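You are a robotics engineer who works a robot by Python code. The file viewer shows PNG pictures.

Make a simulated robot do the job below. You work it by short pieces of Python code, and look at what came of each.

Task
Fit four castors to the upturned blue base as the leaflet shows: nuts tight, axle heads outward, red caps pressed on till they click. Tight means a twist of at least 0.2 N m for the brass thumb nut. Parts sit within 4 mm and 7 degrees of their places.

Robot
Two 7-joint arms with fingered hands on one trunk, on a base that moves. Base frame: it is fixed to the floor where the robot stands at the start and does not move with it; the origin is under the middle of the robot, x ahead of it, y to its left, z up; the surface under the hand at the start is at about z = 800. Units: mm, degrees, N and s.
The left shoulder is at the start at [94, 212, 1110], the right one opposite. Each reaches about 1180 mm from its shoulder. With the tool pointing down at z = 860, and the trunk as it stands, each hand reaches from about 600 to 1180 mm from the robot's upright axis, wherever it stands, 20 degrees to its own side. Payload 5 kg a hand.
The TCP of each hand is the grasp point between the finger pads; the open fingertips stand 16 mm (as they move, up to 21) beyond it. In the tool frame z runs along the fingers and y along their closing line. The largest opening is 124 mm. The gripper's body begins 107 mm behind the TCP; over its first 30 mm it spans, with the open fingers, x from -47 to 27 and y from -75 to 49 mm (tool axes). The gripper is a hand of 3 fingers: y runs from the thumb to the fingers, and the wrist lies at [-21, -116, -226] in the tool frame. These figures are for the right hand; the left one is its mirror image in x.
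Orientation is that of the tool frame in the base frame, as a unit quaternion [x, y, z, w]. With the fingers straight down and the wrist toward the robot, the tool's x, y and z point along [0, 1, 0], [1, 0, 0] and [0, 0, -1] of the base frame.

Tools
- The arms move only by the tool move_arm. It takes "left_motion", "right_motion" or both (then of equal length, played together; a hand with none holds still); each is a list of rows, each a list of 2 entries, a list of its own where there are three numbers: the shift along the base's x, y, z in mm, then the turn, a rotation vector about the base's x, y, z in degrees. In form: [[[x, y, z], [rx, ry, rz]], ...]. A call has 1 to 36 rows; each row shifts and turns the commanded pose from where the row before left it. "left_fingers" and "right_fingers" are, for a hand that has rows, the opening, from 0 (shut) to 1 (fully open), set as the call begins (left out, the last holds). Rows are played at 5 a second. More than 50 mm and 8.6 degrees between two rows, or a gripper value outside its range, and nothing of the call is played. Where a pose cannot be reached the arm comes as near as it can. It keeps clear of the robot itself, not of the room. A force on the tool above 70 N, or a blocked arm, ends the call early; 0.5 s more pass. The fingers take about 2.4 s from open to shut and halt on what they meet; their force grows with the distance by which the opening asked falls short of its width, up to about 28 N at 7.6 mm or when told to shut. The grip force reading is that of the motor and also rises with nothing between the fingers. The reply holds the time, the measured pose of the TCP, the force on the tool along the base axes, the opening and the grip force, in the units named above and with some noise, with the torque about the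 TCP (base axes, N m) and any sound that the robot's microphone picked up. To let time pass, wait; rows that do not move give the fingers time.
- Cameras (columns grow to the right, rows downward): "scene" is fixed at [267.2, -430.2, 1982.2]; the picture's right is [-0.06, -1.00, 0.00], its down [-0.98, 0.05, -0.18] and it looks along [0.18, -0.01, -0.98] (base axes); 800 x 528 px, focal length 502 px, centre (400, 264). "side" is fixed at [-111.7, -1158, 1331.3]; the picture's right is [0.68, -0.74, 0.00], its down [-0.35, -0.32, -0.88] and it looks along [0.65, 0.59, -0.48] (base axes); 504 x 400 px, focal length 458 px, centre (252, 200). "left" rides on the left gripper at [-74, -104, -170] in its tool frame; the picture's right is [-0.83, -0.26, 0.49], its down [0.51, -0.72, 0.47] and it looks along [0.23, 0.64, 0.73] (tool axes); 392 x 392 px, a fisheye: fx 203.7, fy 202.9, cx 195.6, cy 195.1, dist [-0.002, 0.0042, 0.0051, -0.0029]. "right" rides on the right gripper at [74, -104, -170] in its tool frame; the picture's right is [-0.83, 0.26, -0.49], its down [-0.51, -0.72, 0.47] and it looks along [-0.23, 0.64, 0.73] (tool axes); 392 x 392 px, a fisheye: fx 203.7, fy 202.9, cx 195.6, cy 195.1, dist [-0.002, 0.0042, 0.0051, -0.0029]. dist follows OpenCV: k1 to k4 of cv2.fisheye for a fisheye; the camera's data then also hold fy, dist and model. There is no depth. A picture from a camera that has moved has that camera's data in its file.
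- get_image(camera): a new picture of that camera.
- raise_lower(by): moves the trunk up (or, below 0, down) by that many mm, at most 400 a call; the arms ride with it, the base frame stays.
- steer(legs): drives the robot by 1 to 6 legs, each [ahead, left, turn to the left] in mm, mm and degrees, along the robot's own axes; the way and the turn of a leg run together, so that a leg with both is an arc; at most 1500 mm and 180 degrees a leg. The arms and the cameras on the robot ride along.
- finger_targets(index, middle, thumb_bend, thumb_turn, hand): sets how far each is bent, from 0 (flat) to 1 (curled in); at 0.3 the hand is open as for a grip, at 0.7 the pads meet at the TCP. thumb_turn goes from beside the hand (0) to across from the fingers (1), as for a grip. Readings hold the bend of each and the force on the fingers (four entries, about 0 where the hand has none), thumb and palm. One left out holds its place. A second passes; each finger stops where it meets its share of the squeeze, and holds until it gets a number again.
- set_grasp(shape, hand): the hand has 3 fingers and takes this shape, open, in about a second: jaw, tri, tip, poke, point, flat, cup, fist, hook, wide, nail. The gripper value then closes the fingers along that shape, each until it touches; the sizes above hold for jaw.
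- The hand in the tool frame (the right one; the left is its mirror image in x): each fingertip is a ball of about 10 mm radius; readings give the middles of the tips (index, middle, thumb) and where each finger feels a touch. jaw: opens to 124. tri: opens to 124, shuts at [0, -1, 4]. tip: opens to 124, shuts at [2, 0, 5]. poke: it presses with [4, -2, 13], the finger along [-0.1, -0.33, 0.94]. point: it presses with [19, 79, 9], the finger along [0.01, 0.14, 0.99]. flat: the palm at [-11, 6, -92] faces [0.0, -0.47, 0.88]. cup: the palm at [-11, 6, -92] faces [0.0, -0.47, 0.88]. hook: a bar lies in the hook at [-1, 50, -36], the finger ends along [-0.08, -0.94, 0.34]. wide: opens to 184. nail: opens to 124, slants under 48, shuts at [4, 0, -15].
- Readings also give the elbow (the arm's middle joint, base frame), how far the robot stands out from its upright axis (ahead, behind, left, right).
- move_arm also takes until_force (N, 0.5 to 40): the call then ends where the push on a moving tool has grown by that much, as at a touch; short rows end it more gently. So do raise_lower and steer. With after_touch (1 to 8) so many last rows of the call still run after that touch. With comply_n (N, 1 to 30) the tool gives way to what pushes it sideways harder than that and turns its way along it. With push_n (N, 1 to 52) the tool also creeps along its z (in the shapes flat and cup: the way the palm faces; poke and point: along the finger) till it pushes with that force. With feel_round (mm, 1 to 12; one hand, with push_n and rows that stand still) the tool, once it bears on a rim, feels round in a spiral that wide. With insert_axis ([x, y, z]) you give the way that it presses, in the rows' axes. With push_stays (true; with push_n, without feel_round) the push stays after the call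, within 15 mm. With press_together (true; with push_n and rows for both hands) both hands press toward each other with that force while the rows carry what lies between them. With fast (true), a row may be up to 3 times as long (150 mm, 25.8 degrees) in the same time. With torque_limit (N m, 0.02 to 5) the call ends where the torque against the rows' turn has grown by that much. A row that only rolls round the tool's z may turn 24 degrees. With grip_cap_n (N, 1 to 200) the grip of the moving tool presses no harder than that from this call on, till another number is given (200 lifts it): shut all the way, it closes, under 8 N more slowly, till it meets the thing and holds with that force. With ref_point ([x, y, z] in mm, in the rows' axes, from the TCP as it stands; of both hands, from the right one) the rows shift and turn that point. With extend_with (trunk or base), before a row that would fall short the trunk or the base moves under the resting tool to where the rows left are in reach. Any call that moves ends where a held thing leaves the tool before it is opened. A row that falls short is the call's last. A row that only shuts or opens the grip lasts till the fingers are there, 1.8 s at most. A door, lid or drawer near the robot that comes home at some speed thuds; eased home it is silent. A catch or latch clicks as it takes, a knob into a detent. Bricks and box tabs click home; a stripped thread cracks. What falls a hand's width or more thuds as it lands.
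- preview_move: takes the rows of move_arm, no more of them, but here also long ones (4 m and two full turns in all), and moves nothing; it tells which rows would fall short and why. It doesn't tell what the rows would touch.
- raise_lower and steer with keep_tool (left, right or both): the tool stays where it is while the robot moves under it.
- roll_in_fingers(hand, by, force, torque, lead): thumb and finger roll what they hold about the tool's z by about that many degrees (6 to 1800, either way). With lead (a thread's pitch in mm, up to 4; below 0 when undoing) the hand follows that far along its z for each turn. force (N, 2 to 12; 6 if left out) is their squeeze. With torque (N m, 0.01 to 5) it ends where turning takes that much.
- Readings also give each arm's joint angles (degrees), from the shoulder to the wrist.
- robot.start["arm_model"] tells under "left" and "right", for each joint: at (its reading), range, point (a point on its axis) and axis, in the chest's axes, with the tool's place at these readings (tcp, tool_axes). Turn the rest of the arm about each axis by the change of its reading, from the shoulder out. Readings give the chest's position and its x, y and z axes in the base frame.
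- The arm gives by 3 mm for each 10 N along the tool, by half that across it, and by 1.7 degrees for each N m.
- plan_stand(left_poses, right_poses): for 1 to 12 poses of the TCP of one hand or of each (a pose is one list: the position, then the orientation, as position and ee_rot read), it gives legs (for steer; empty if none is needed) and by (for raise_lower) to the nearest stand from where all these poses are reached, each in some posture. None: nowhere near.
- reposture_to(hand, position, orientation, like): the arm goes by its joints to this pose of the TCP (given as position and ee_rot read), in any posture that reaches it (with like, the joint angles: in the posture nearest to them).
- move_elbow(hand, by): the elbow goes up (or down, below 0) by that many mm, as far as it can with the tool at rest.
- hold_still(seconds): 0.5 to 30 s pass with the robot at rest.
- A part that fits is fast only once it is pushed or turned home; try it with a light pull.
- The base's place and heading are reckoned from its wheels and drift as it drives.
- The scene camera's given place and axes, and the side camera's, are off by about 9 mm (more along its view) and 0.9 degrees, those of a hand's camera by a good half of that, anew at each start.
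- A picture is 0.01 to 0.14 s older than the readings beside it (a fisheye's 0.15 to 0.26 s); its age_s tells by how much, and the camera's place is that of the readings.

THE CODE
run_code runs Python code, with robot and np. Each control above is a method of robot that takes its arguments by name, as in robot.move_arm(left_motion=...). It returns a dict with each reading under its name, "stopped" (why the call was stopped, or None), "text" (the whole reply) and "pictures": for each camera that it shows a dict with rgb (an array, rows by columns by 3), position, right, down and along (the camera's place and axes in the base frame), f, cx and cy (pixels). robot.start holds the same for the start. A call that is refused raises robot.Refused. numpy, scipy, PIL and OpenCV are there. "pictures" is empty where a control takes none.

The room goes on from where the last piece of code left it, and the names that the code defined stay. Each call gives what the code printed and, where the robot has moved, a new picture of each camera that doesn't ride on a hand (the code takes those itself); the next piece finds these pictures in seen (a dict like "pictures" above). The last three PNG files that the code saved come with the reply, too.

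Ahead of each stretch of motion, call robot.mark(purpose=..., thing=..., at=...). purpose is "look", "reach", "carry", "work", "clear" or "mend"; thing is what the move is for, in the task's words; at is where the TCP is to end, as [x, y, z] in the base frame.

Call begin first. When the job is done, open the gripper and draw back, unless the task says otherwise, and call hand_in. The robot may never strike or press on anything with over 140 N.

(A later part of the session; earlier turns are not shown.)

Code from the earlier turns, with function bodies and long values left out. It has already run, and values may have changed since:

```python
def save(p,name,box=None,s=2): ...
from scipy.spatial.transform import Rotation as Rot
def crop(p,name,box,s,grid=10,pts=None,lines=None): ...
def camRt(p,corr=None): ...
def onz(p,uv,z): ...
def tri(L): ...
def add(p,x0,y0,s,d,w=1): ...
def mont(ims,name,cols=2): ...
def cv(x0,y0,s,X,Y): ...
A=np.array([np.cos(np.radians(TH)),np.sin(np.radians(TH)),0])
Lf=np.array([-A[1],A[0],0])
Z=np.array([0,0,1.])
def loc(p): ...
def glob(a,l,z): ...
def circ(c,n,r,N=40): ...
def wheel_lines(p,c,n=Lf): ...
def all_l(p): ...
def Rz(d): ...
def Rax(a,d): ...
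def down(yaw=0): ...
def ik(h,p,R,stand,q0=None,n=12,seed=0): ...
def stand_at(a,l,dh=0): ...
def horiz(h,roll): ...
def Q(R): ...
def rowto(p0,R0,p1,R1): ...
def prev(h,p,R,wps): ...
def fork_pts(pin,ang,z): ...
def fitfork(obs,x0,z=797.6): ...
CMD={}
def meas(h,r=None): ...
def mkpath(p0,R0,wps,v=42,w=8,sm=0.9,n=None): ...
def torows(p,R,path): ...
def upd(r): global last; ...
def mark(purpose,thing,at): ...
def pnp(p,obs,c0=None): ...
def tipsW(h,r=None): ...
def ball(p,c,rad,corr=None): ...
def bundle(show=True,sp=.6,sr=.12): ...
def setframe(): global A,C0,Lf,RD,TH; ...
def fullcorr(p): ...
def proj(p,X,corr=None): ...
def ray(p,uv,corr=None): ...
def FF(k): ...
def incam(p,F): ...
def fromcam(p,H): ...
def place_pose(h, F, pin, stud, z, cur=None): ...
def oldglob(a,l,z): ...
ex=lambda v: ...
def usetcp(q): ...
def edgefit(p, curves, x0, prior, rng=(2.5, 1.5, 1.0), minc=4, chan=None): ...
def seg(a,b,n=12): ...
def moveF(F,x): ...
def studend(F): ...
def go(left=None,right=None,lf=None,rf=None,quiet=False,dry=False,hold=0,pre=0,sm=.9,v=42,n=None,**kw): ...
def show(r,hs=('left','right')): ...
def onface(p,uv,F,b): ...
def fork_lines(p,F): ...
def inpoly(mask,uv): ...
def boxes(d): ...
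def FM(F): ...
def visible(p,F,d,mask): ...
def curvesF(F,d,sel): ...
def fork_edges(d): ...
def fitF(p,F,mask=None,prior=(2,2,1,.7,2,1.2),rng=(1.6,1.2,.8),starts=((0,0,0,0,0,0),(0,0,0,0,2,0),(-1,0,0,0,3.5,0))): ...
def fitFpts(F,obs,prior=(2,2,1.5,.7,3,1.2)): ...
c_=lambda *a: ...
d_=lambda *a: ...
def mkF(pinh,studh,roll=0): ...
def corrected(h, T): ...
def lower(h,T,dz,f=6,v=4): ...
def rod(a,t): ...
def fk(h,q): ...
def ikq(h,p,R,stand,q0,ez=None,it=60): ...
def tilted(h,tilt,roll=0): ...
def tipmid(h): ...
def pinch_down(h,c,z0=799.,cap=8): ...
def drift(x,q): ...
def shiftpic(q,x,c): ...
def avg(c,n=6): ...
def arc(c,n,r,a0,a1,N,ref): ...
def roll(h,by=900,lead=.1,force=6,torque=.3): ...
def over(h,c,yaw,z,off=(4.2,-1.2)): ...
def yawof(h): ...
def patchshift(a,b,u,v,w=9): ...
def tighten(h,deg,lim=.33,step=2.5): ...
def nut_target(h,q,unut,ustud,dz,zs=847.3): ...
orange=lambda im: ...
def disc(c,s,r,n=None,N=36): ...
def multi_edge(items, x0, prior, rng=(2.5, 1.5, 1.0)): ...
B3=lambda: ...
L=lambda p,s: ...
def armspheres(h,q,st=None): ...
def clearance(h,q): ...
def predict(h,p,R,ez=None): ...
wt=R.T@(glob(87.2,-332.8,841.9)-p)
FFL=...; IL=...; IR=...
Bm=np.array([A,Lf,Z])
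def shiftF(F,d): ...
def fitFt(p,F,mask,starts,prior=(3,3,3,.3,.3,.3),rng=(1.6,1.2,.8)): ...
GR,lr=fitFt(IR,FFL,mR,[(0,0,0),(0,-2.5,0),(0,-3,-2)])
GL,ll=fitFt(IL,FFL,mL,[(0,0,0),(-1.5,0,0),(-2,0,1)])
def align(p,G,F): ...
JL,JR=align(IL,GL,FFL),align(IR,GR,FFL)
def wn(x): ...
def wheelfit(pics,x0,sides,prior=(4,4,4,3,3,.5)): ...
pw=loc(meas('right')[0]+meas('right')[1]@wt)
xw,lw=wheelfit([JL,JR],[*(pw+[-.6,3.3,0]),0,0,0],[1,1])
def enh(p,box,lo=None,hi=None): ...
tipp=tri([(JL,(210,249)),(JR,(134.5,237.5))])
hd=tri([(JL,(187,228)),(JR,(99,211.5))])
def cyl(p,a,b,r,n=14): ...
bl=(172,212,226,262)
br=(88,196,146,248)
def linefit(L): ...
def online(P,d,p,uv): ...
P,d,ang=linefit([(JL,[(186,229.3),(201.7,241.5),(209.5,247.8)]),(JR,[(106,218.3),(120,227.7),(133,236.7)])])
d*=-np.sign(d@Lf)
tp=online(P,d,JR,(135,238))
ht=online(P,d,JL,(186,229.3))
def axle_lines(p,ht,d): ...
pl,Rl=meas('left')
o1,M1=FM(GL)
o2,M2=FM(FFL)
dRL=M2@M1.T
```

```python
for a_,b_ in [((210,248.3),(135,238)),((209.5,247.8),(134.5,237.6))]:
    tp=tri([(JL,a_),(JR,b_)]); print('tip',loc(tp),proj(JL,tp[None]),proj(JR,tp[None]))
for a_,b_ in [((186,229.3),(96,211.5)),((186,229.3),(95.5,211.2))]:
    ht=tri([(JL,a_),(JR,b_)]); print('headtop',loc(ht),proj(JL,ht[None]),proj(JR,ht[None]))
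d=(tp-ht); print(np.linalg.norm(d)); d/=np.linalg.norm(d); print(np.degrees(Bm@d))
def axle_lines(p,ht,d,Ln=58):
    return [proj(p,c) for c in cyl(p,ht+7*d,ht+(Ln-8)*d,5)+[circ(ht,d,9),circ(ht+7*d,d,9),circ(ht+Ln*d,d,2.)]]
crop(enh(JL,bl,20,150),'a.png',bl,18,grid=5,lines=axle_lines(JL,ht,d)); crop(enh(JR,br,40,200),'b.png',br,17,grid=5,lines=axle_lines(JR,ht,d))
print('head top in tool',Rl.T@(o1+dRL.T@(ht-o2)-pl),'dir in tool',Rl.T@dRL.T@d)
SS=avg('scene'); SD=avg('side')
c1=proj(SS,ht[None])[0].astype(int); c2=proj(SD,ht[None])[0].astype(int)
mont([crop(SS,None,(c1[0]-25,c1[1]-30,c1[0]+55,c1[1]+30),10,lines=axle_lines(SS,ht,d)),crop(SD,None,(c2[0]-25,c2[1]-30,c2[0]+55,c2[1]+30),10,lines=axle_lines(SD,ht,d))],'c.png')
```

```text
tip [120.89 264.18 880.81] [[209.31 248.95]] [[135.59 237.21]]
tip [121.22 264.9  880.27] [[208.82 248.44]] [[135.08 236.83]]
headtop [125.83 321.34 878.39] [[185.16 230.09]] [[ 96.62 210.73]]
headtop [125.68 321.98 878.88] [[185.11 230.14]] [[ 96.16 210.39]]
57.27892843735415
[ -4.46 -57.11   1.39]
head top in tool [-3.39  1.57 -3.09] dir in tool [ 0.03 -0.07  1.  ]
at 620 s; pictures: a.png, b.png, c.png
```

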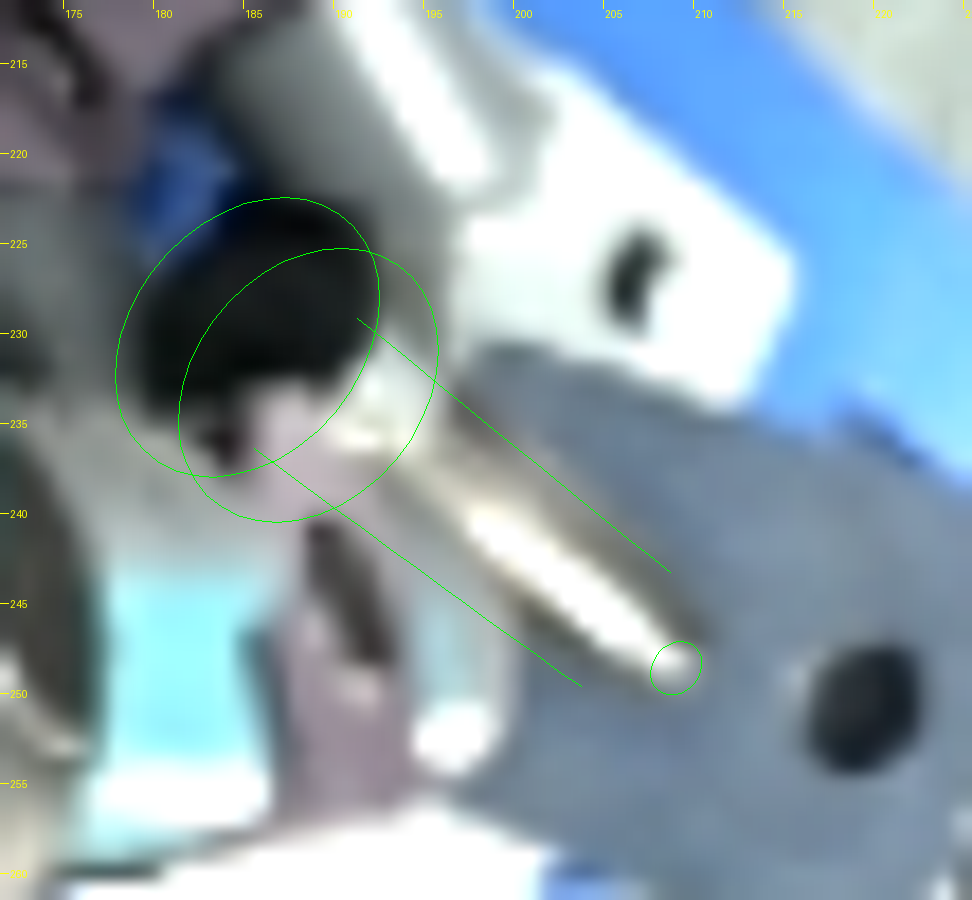

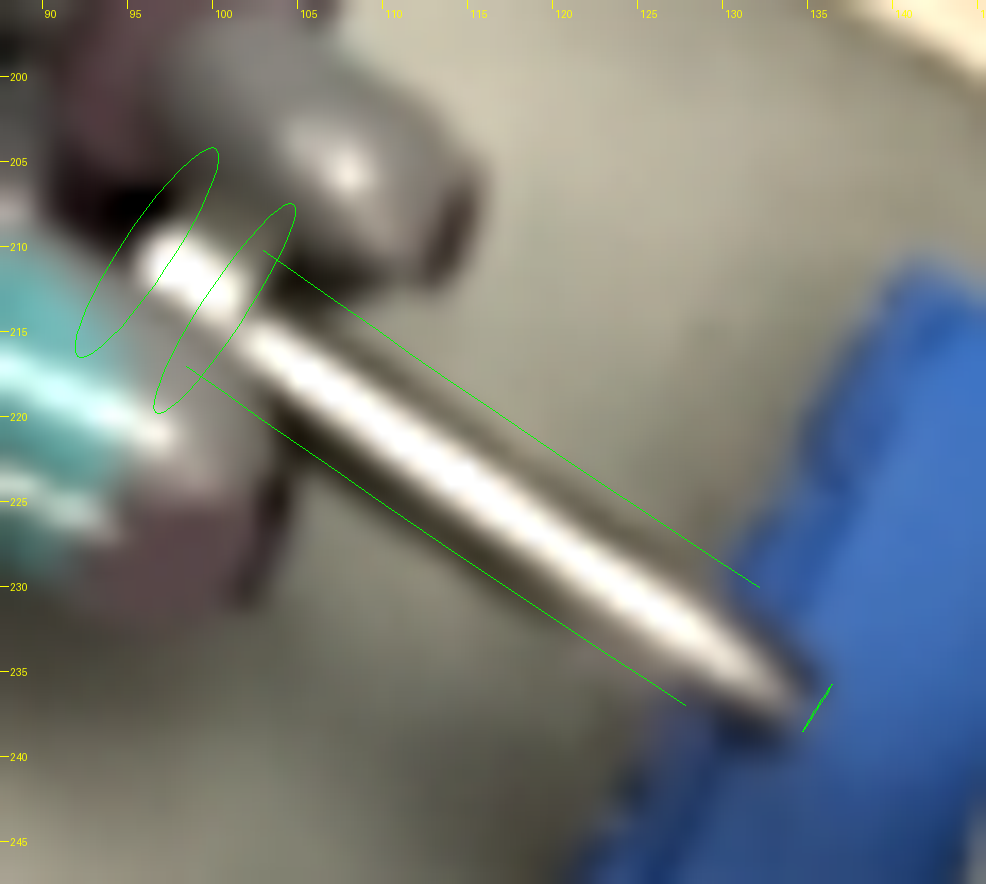

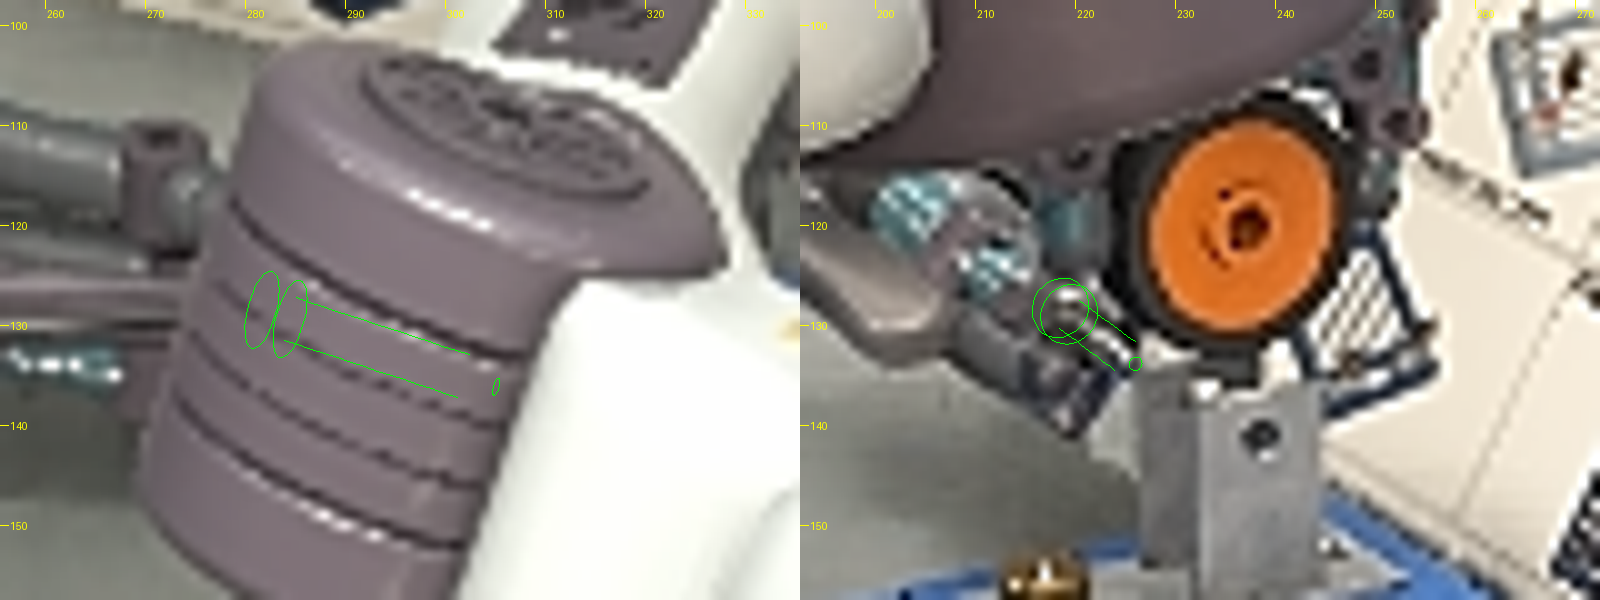

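```python
def rotto(a,b):
    a=a/np.linalg.norm(a); b=b/np.linalg.norm(b); c=np.cross(a,b); s=np.linalg.norm(c)
    return np.eye(3) if s<1e-9 else Rot.from_rotvec(c/s*np.arctan2(s,a@b)).as_matrix()
tp=glob(120.7,264.5,880.6); dd=Bm.T@np.array([-.075,-1,.022]); dd/=np.linalg.norm(dd)
pl,Rl=meas('left'); pr,Rr=meas('right')
tip_t=Rl.T@(o1+dRL.T@(tp-o2)-pl); d_t=Rl.T@dRL.T@dd; print(tip_t,d_t)
tipw=pl+Rl@tip_t
Rl2=rotto(dd,-Lf)@Rl; tipg=tipw+(glob(125.3,240,879.5)-tp); TL=(tipg-Rl2@tip_t,Rl2)
TR=(pr+Bm.T@np.array([-1.5,-3.8,-28.5]),Rr)
cl=corrected('left',TL); cr=corrected('right',TR); print(loc(cl[0]),loc(cr[0]))
print(predict('left',*TL))
mark('carry','wheel and axle to the far-left fork',TR[0])
r=go(left=[(cl[0],cl[1],6)],right=[(cr[0]+22*Z,cr[1],4),(cr[0],cr[1],6)],hold=2)
IL,IR=avg('left'),avg('right')
print('errs',Bm@(meas('left')[0]-TL[0]),Bm@(meas('right')[0]-TR[0]))
crop(IL,'a.png',(150,180,300,300),7,lines=fork_lines(IL,GL)); crop(IR,'b.png',(80,180,230,320),7,lines=fork_lines(IR,GR))
```

```text
[-1.82 -3.28 54.41] [ 0.02 -0.07  1.  ]
[121.58 290.99 878.18] [127.33 210.9  914.9 ]
(0, [71.0, 57.0, -29.0, 85.0, 114.0, -57.0, 68.0], [-432.0, 556.0, 904.0], [(39, 'table', 6), (40, 'table', 5), (51, 'table', 7)])
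t 622.2  {}
left loc [120.  292.4 879.3] err [-1.5  1.4  1.1] [-0.1  0.   0.1] F [ 0.  -0.2 -0.3] M [ 0.03 -0.04  0.03] w 5.2 gf 9.6
   q [71, 57, -29, 84, 114, -57, 68] elb [-432.  558.  906.] tips [[-13.1, 16.0, 5.4], [12.1, 8.7, 4.2], [0.6, -12.9, 2.8]] ff [10.8, 3.9, 0.0, 0.0, 9.1, 0.0] touch [[-9.3, 9.5, 3.9], [4.5, 6.2, 5.5], [-2.0, -5.2, 3.2]]
right loc [129.  210.6 916.1] err [ 1.6 -0.2  1.2] [-0.1 -0.1  0.4] F [ 0.3  0.1 -1.2] M [-0.    0.01  0.03] w 73.5 gf 14.9
   q [132, 0, -96, 75, 62, -77, 80] elb [-139. -228. 1165.] tips [[0.9, 39.7, 4.3], [-12.3, -8.3, -69.3], [0.5, -48.0, 3.9]] ff [15.0, 0.1, 0.1, 0.0, 15.1, 0.0] touch [[0.6, 34.0, 5.5], None, [0.7, -40.2, 3.2]]
errs [ 0.5  -0.39  0.7 ] [ 0.96 -0.05  1.5 ]
at 622 s; pictures: scene, side, a.png, b.png
```

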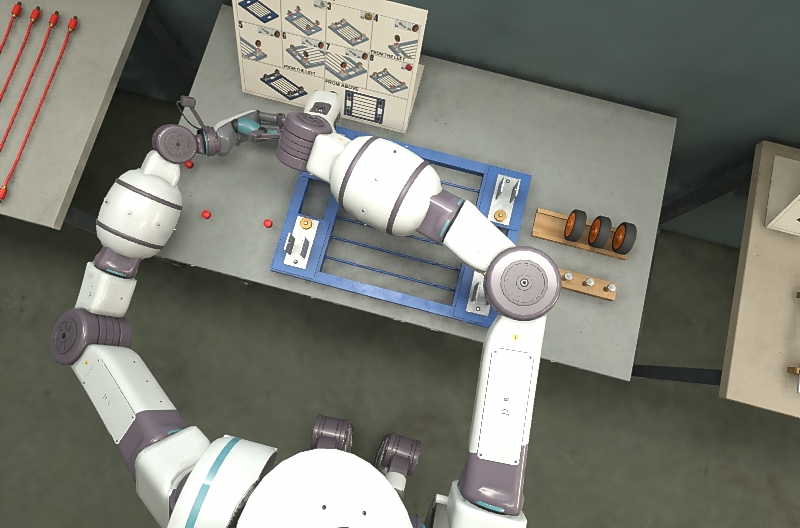

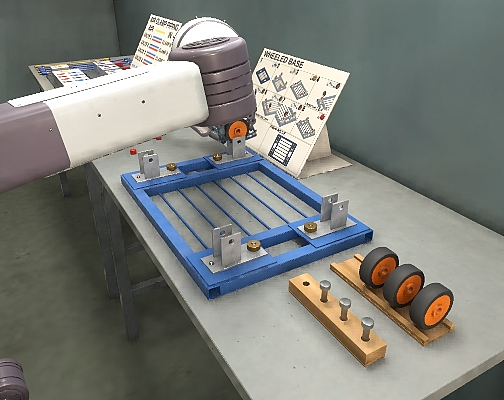

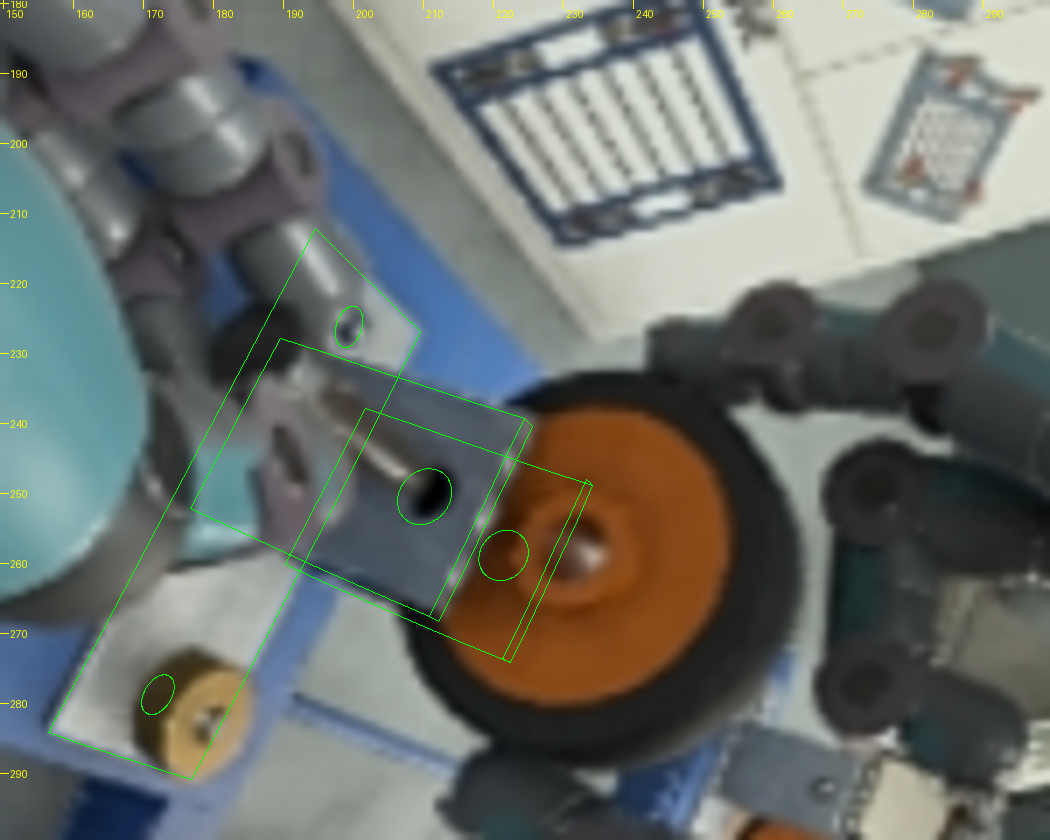

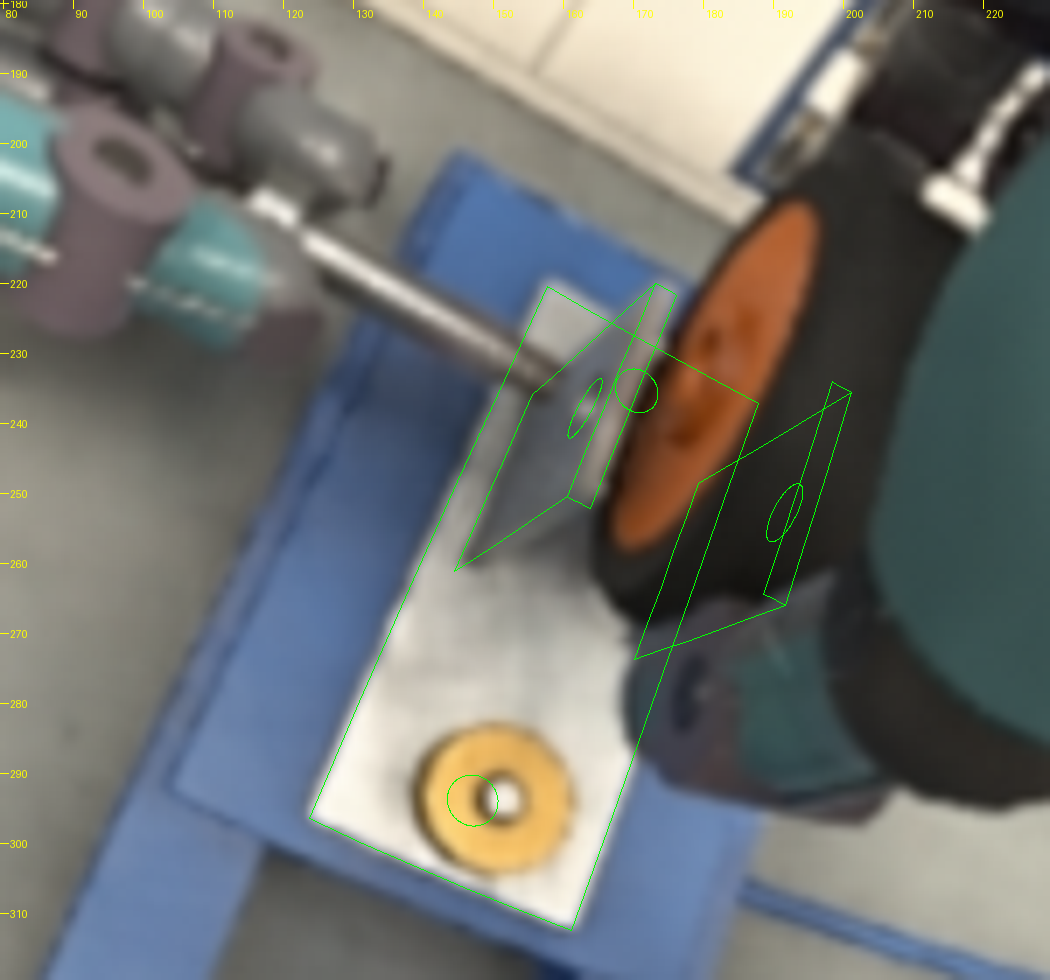

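```python
mR=[(168,245),(178,220),(200,195),(260,200),(260,300),(185,300),(168,290),(163,265)]
GR2,lr=fitFt(IR,GR,mR,[(0,0,0)])
mL=[(150,190),(196,208),(203,220),(196,232),(212,248),(198,260),(150,262)]
GL2,ll=fitFt(IL,GL,mL,[(0,0,0)])
pw=loc(meas('right')[0]+meas('right')[1]@wt)+[1,.7,0]; print('wheel by tool',pw)
x1,_=wheelfit([IR],[*pw,0,0,0],[1]); x2,lw=wheelfit([IL],[*(pw+[-2.4,1.6,2.5]),0,0,0],[1],prior=(3,3,3,1,1,.1))
print('rel R',x1[:3]-loc(GR2(32,0,48)),'rel L',x2[:3]-loc(GL2(32,0,48)))
pl,Rl=meas('left'); tw=pl+Rl@tip_t; print('tip by tool rel L',Bm@(tw-GL2(32,0,48)))
JL,JR=align(IL,GL2,FFL),align(IR,GR2,FFL)
bl=(190,225,245,275); br=(130,205,190,255)
axl=lambda p:[proj(p,np.linspace(glob(125.3,215,879.5),glob(125.3,300,879.5),10))]+[proj(p,circ(glob(125.3,234.6,879.5),Lf,5.5))]
crop(enh(JL,bl,20,150),'a.png',bl,18,grid=5,lines=axl(JL)+lw[0]); crop(enh(JR,br,40,200),'b.png',br,17,grid=5,lines=axl(JR))
```

```text
(0, 0, 0) [-0.75 -0.18  1.75 -0.08  0.13 -0.06] (252, 293, 0.19) hole [126.7 212.4 881.3]
   (0, 0, 0) [-0.89  0.47 -0.15 -0.16 -0.15 -0.19] (156, 264, 0.19) hole [123.8 213.4 881.4]
wheel by tool [126.43 212.12 909.2 ]
wheel [126.43 212.01 909.32   0.6   -1.17   0.01] [(45, 48, 0.1)]
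wheel [123.72 214.04 910.3   -0.24  -0.64  -0.  ] [(36, 48, 0.08)]
rel R [-0.24 -0.38 28.02] rel L [-0.09  0.65 28.88]
tip by tool rel L [-0.6  24.6   0.42]
at 622 s; pictures: a.png, b.png
```

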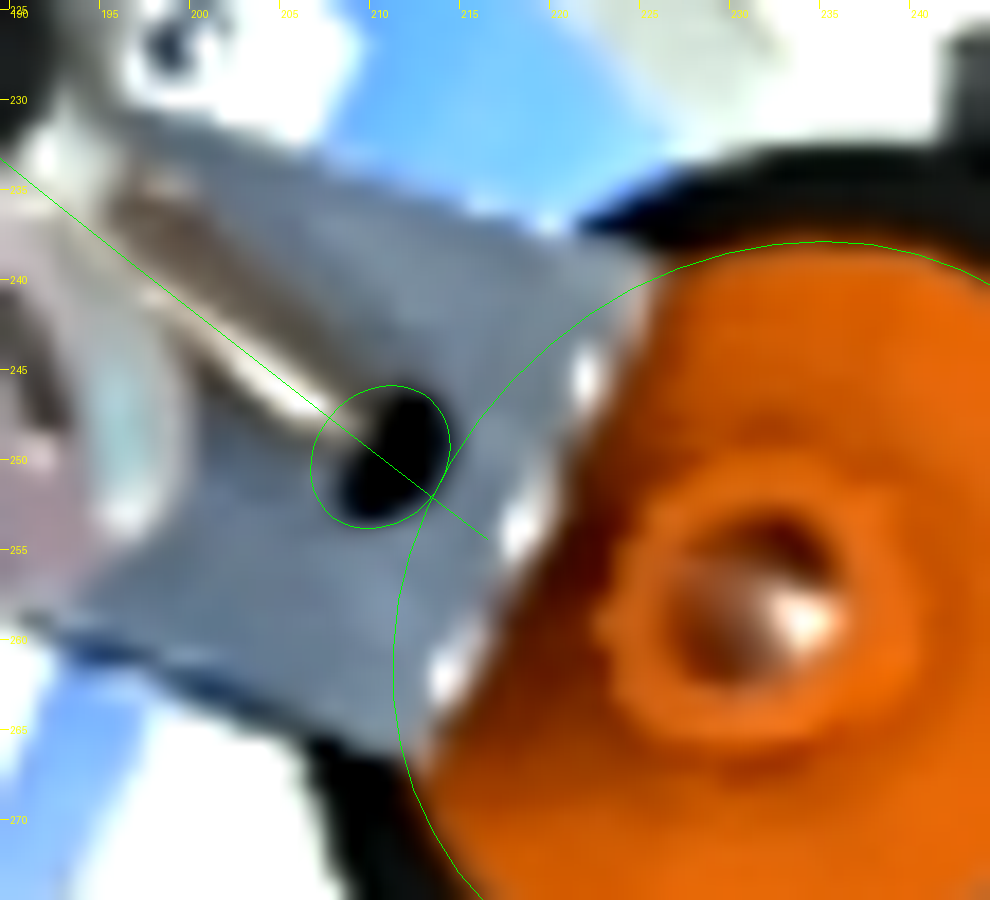

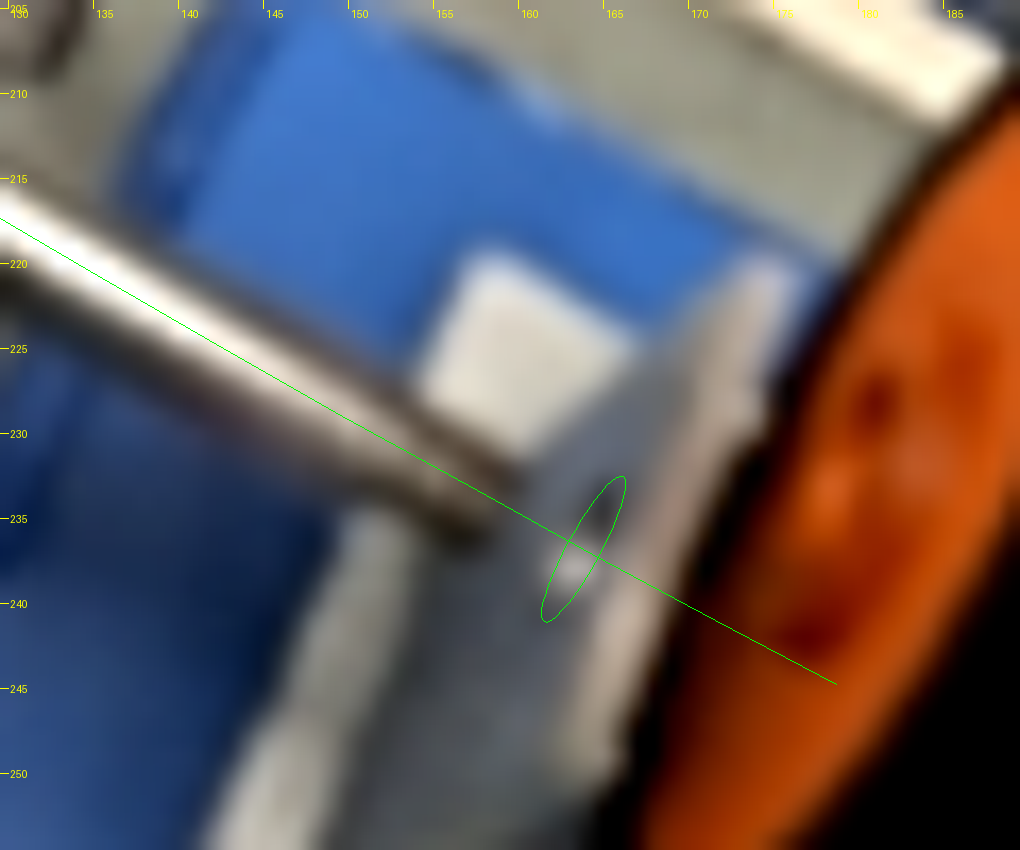

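```python
pc,Rc=CMD['right']; TR=(meas('right')[0]+Bm.T@np.array([.2,0,-28.5]),meas('right')[1])
mark('carry','wheel between the far-left cheeks',TR[0])
r=go(right=[(pc+Bm.T@np.array([.2,0,-28.5]),Rc,5)],sm=0,hold=2,until_force=5)
IL,IR=avg('left'),avg('right')
print('errs',Bm@(meas('right')[0]-TR[0]))
GR3,lr=fitFt(IR,GR2,[(165,245),(178,215),(200,195),(260,200),(260,300),(185,300),(168,290),(163,265)],[(0,0,0)])
GL3,ll=fitFt(IL,GL2,mL,[(0,0,0)])
pw=loc(meas('right')[0]+meas('right')[1]@wt)+[1,.7,0]; print('wheel by tool',pw)
x1,lwr=wheelfit([IR],[*pw,0,0,0],[1],prior=(1,1,1,1,1,.1)); x2,lw=wheelfit([IL],[*(pw+[-2.7,2,1]),0,0,0],[1],prior=(3,1,3,1,1,.1))
print('rel R',x1[:3]-loc(GR3(32,0,48)),'rel L',x2[:3]-loc(GL3(32,0,48)))
crop(IL,'a.png',(170,205,260,295),11,lines=lw[0]); crop(IR,'b.png',(120,180,230,320),7,lines=lr+lwr[0])
```

```text
t 624.0  {}
right loc [126.8 211.8 886.3] err [-0.7  0.9 -0.1] [-0.1 -0.1  0.4] F [-0.3  0.4 -1.6] M [-0.03 -0.01  0.01] w 73.5 gf 15.4
   q [130, 0, -98, 76, 61, -76, 81] elb [-141. -226. 1154.] tips [[0.9, 39.7, 4.3], [-12.3, -8.3, -69.3], [0.5, -48.0, 3.9]] ff [15.0, 0.1, 0.0, 0.0, 15.0, 0.0] touch [[1.1, 34.0, 6.1], None, [0.8, -40.1, 3.2]]
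errs [-2.37  1.19 -1.3 ]
   (0, 0, 0) [-0.54  0.06 -5.46 -0.03  0.02  0.22] (162, 225, 0.21) hole [127.2 212.3 875.8]
   (0, 0, 0) [ 0.06 -0.29  0.83 -0.05 -0.38 -0.7 ] (140, 262, 0.16) hole [123.8 213.7 882.2]
wheel by tool [124.26 213.31 879.4 ]
wheel [124.27 213.07 879.38   0.42  -1.13  -0.01] [(33, 48, 0.1)]
wheel [123.48 214.97 882.72   0.44   0.02  -0.02] [(33, 48, 0.07)]
rel R [-2.95  0.74  3.54] rel L [-0.35  1.3   0.47]
at 624 s; pictures: scene, side, a.png, b.png
```

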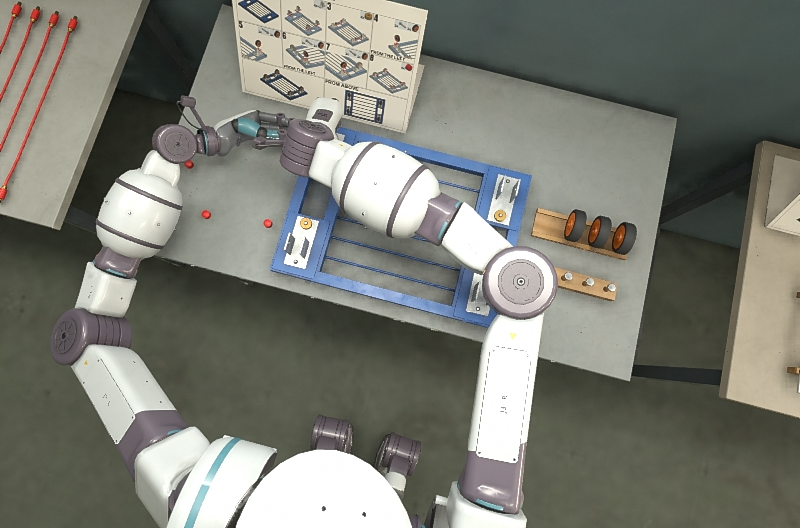

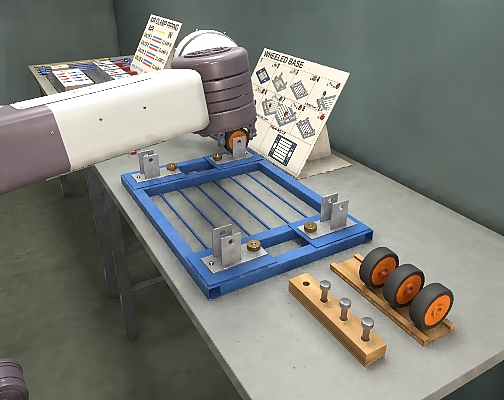

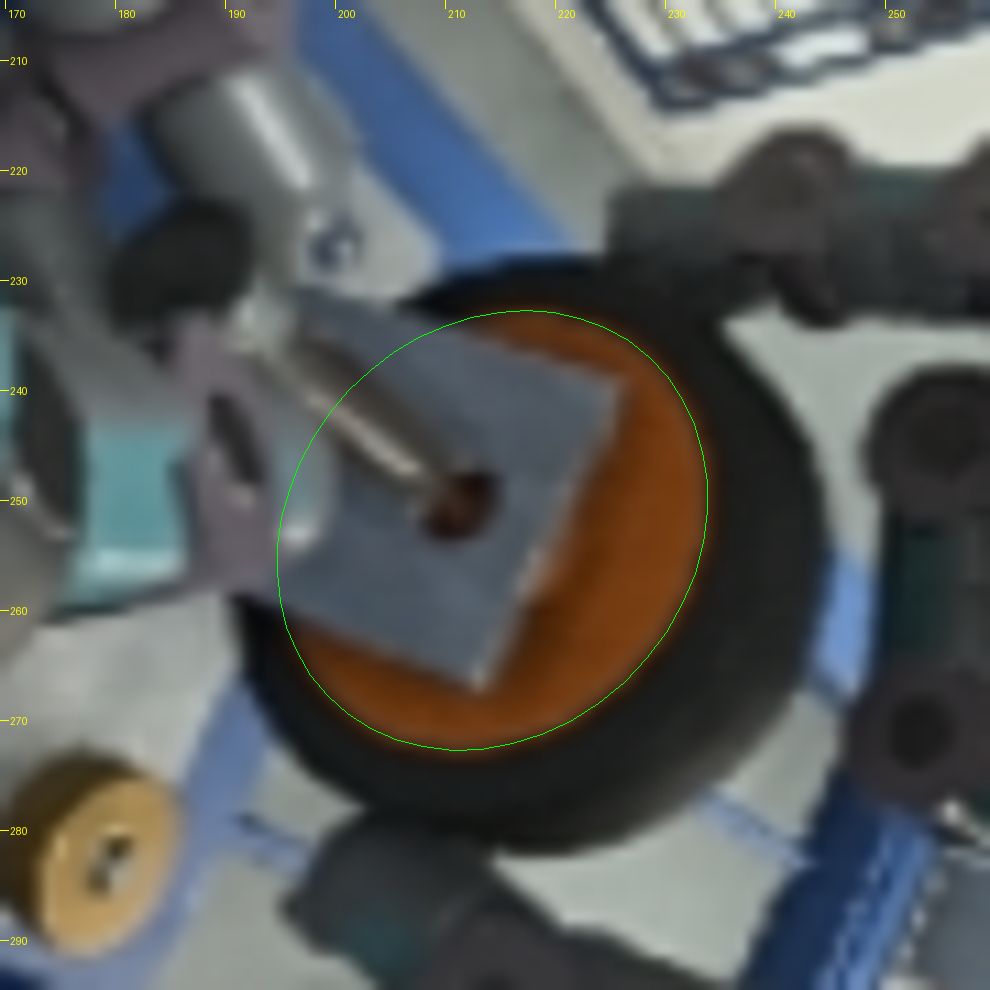

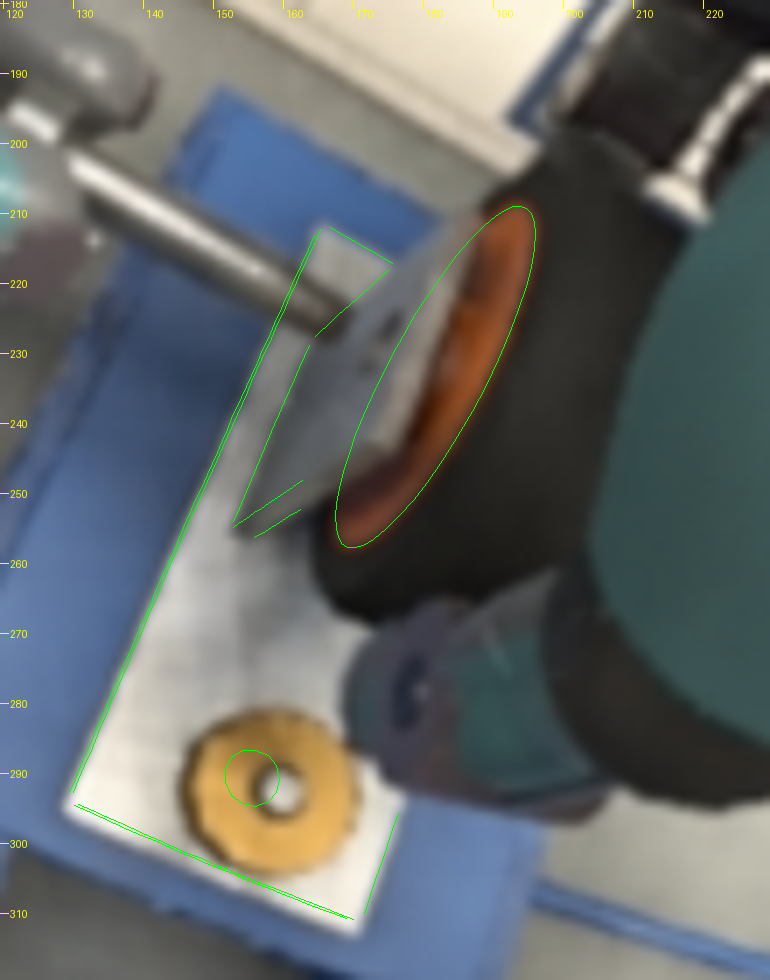

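```python
pc,Rc=CMD['left']; p0=meas('left')[0]
mark('work','axle through far-left fork and wheel',p0-43*Lf)
r=go(left=[(pc+Bm.T@np.array([0,-43,-.3]),Rc,4)],sm=0,hold=2,until_force=7,quiet=True); show(r)
print('moved',Bm@(meas('left')[0]-p0))
IL,IR=avg('left'),avg('right')
crop(IL,'a.png',(150,190,260,300),9); crop(IR,'b.png',(110,170,230,300),7)
```

```text
t 626.8  {}
left loc [120.3 251.  879.1] err [-1.3  3.   1.2] [-0.2  0.  -0.1] F [-1.1  0.   0.7] M [-0.03 -0.01 -0.02] w 5.2 gf 10.0
   q [71, 56, -31, 88, 111, -54, 73] elb [-427.  548.  900.] tips [[-13.1, 16.0, 5.4], [12.1, 8.7, 4.2], [0.6, -12.9, 2.8]] ff [10.5, 3.6, 0.0, 0.0, 9.5, 0.0] touch [[-9.3, 10.3, 5.1], [4.8, 5.9, 4.1], [-1.9, -4.7, 4.2]]
right loc [127.  211.9 886.3] err [-0.6  1.  -0.1] [-0.1 -0.2  0.4] F [ 1.  -0.3 -1.5] M [-0.06 -0.06 -0.01] w 73.5 gf 15.3
   q [130, 0, -98, 76, 61, -76, 81] elb [-141. -226. 1154.] tips [[0.9, 39.7, 4.3], [-12.3, -8.3, -69.3], [0.5, -48.0, 3.9]] ff [15.2, 0.1, 0.1, 0.0, 14.8, 0.0] touch [[1.3, 34.1, 5.7], None, [0.5, -40.4, 2.1]]
moved [  0.15 -41.37   0.  ]
at 627 s; pictures: scene, side, a.png, b.png
```

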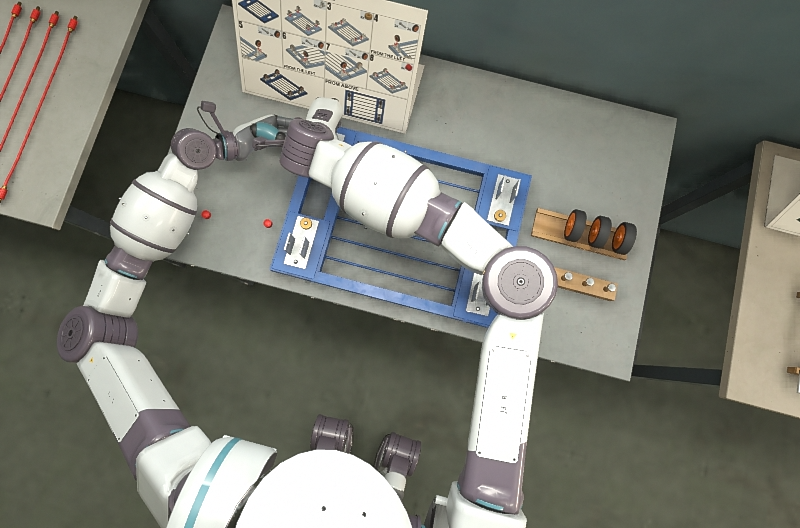

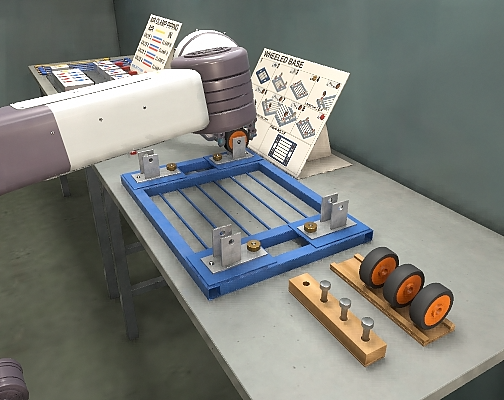

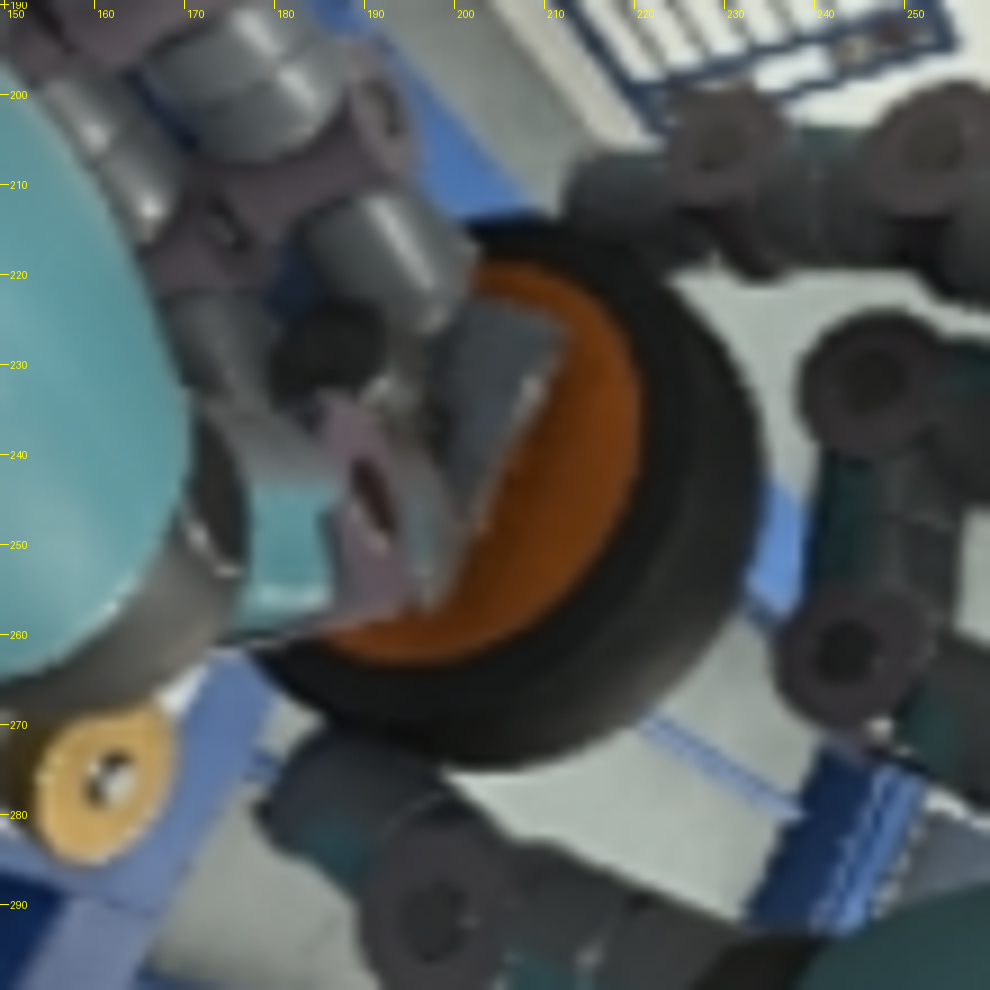

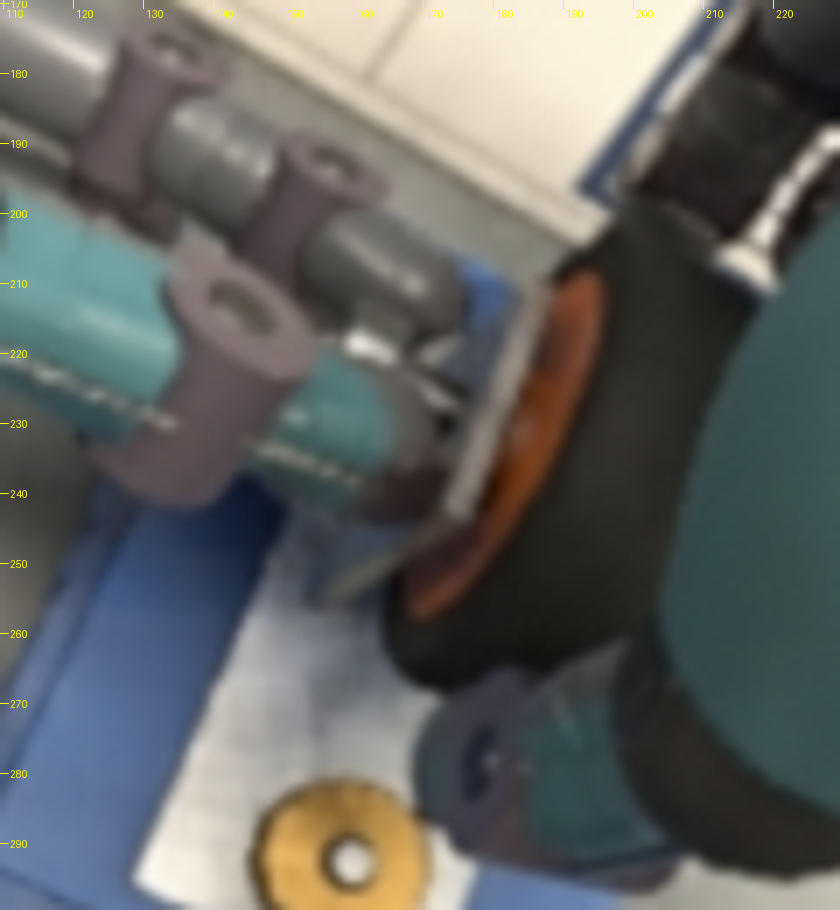

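```python
pc,Rc=CMD['left']
r=go(left=[(pc-3*Lf,Rc,3)],sm=0,until_force=4)
p0,R0=meas('left'); pc,Rc=CMD['left']
hd_t=np.array([-3.5,2.5,0]); off=R0@hd_t; off-=Lf*(off@Lf)
mark('work','push far-left axle head home',glob(*(loc(p0+off)[0],253,loc(p0+off)[2])))
r=go(left=[(pc+.5*Lf,Rc,3),(pc+21*Lf+off*.6,Rc,10)],lf=.16,pre=2,sm=0)
r=go(left=[(pc+21*Lf+off,Rc,3)],lf=0,hold=3,sm=0)
IR=avg('right'); IL=avg('left')
crop(IL,'a.png',(150,190,260,300),9); crop(IR,'b.png',(110,170,230,300),7)
```

```text
t 627.9 STOP stopped in row 1 (left hand): the force on the tool changed by as much as was asked; the commanded pose now lies on the row's line, as far along as th {}
left loc [120.2 250.8 879.1] err [0. 0. 0.] [0. 0. 0.] F [-0.4  1.   0.4] M [ 0.   -0.01 -0.04] w 3.9 gf 13.0
   q [71, 56, -31, 88, 111, -54, 73] elb [-426.  549.  900.] tips [[-14.3, 15.2, 6.0], [11.7, 7.5, 3.9], [0.6, -12.9, 2.8]] ff [10.5, 2.7, 0.1, 0.1, 13.1, 0.0] touch [[-9.7, 9.8, 4.5], [5.1, 5.8, 3.3], [-2.1, -7.7, 5.6]]
t 630.1  {}
left loc [123.1 270.8 877.7] err [ 0.3 -1.  -1.8] [ 0.1 -0.   0. ] F [ 0.3 -1.2  0.2] M [-0.02  0.02  0.02] w 20.8 gf 0.1
   q [71, 56, -30, 86, 112, -56, 70] elb [-426.  549.  900.] tips [[-12.2, 20.0, 4.9], [12.1, 20.1, 5.1], [0.0, -20.2, 2.4]]
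t 631.4  {}
left loc [125.5 268.  879.2] err [ 1.  -3.8 -0.6] [ 0.1 -0.   0. ] F [0.3 0.2 0.3] M [ 0.03 -0.03  0.02] w 0.1 gf 13.8
   q [72, 56, -30, 86, 112, -56, 71] elb [-427.  550.  902.] tips [[-11.8, 6.5, 5.9], [11.8, 5.9, 4.6], [-0.6, -7.8, 3.3]]
at 631 s; pictures: scene, side, a.png, b.png
```

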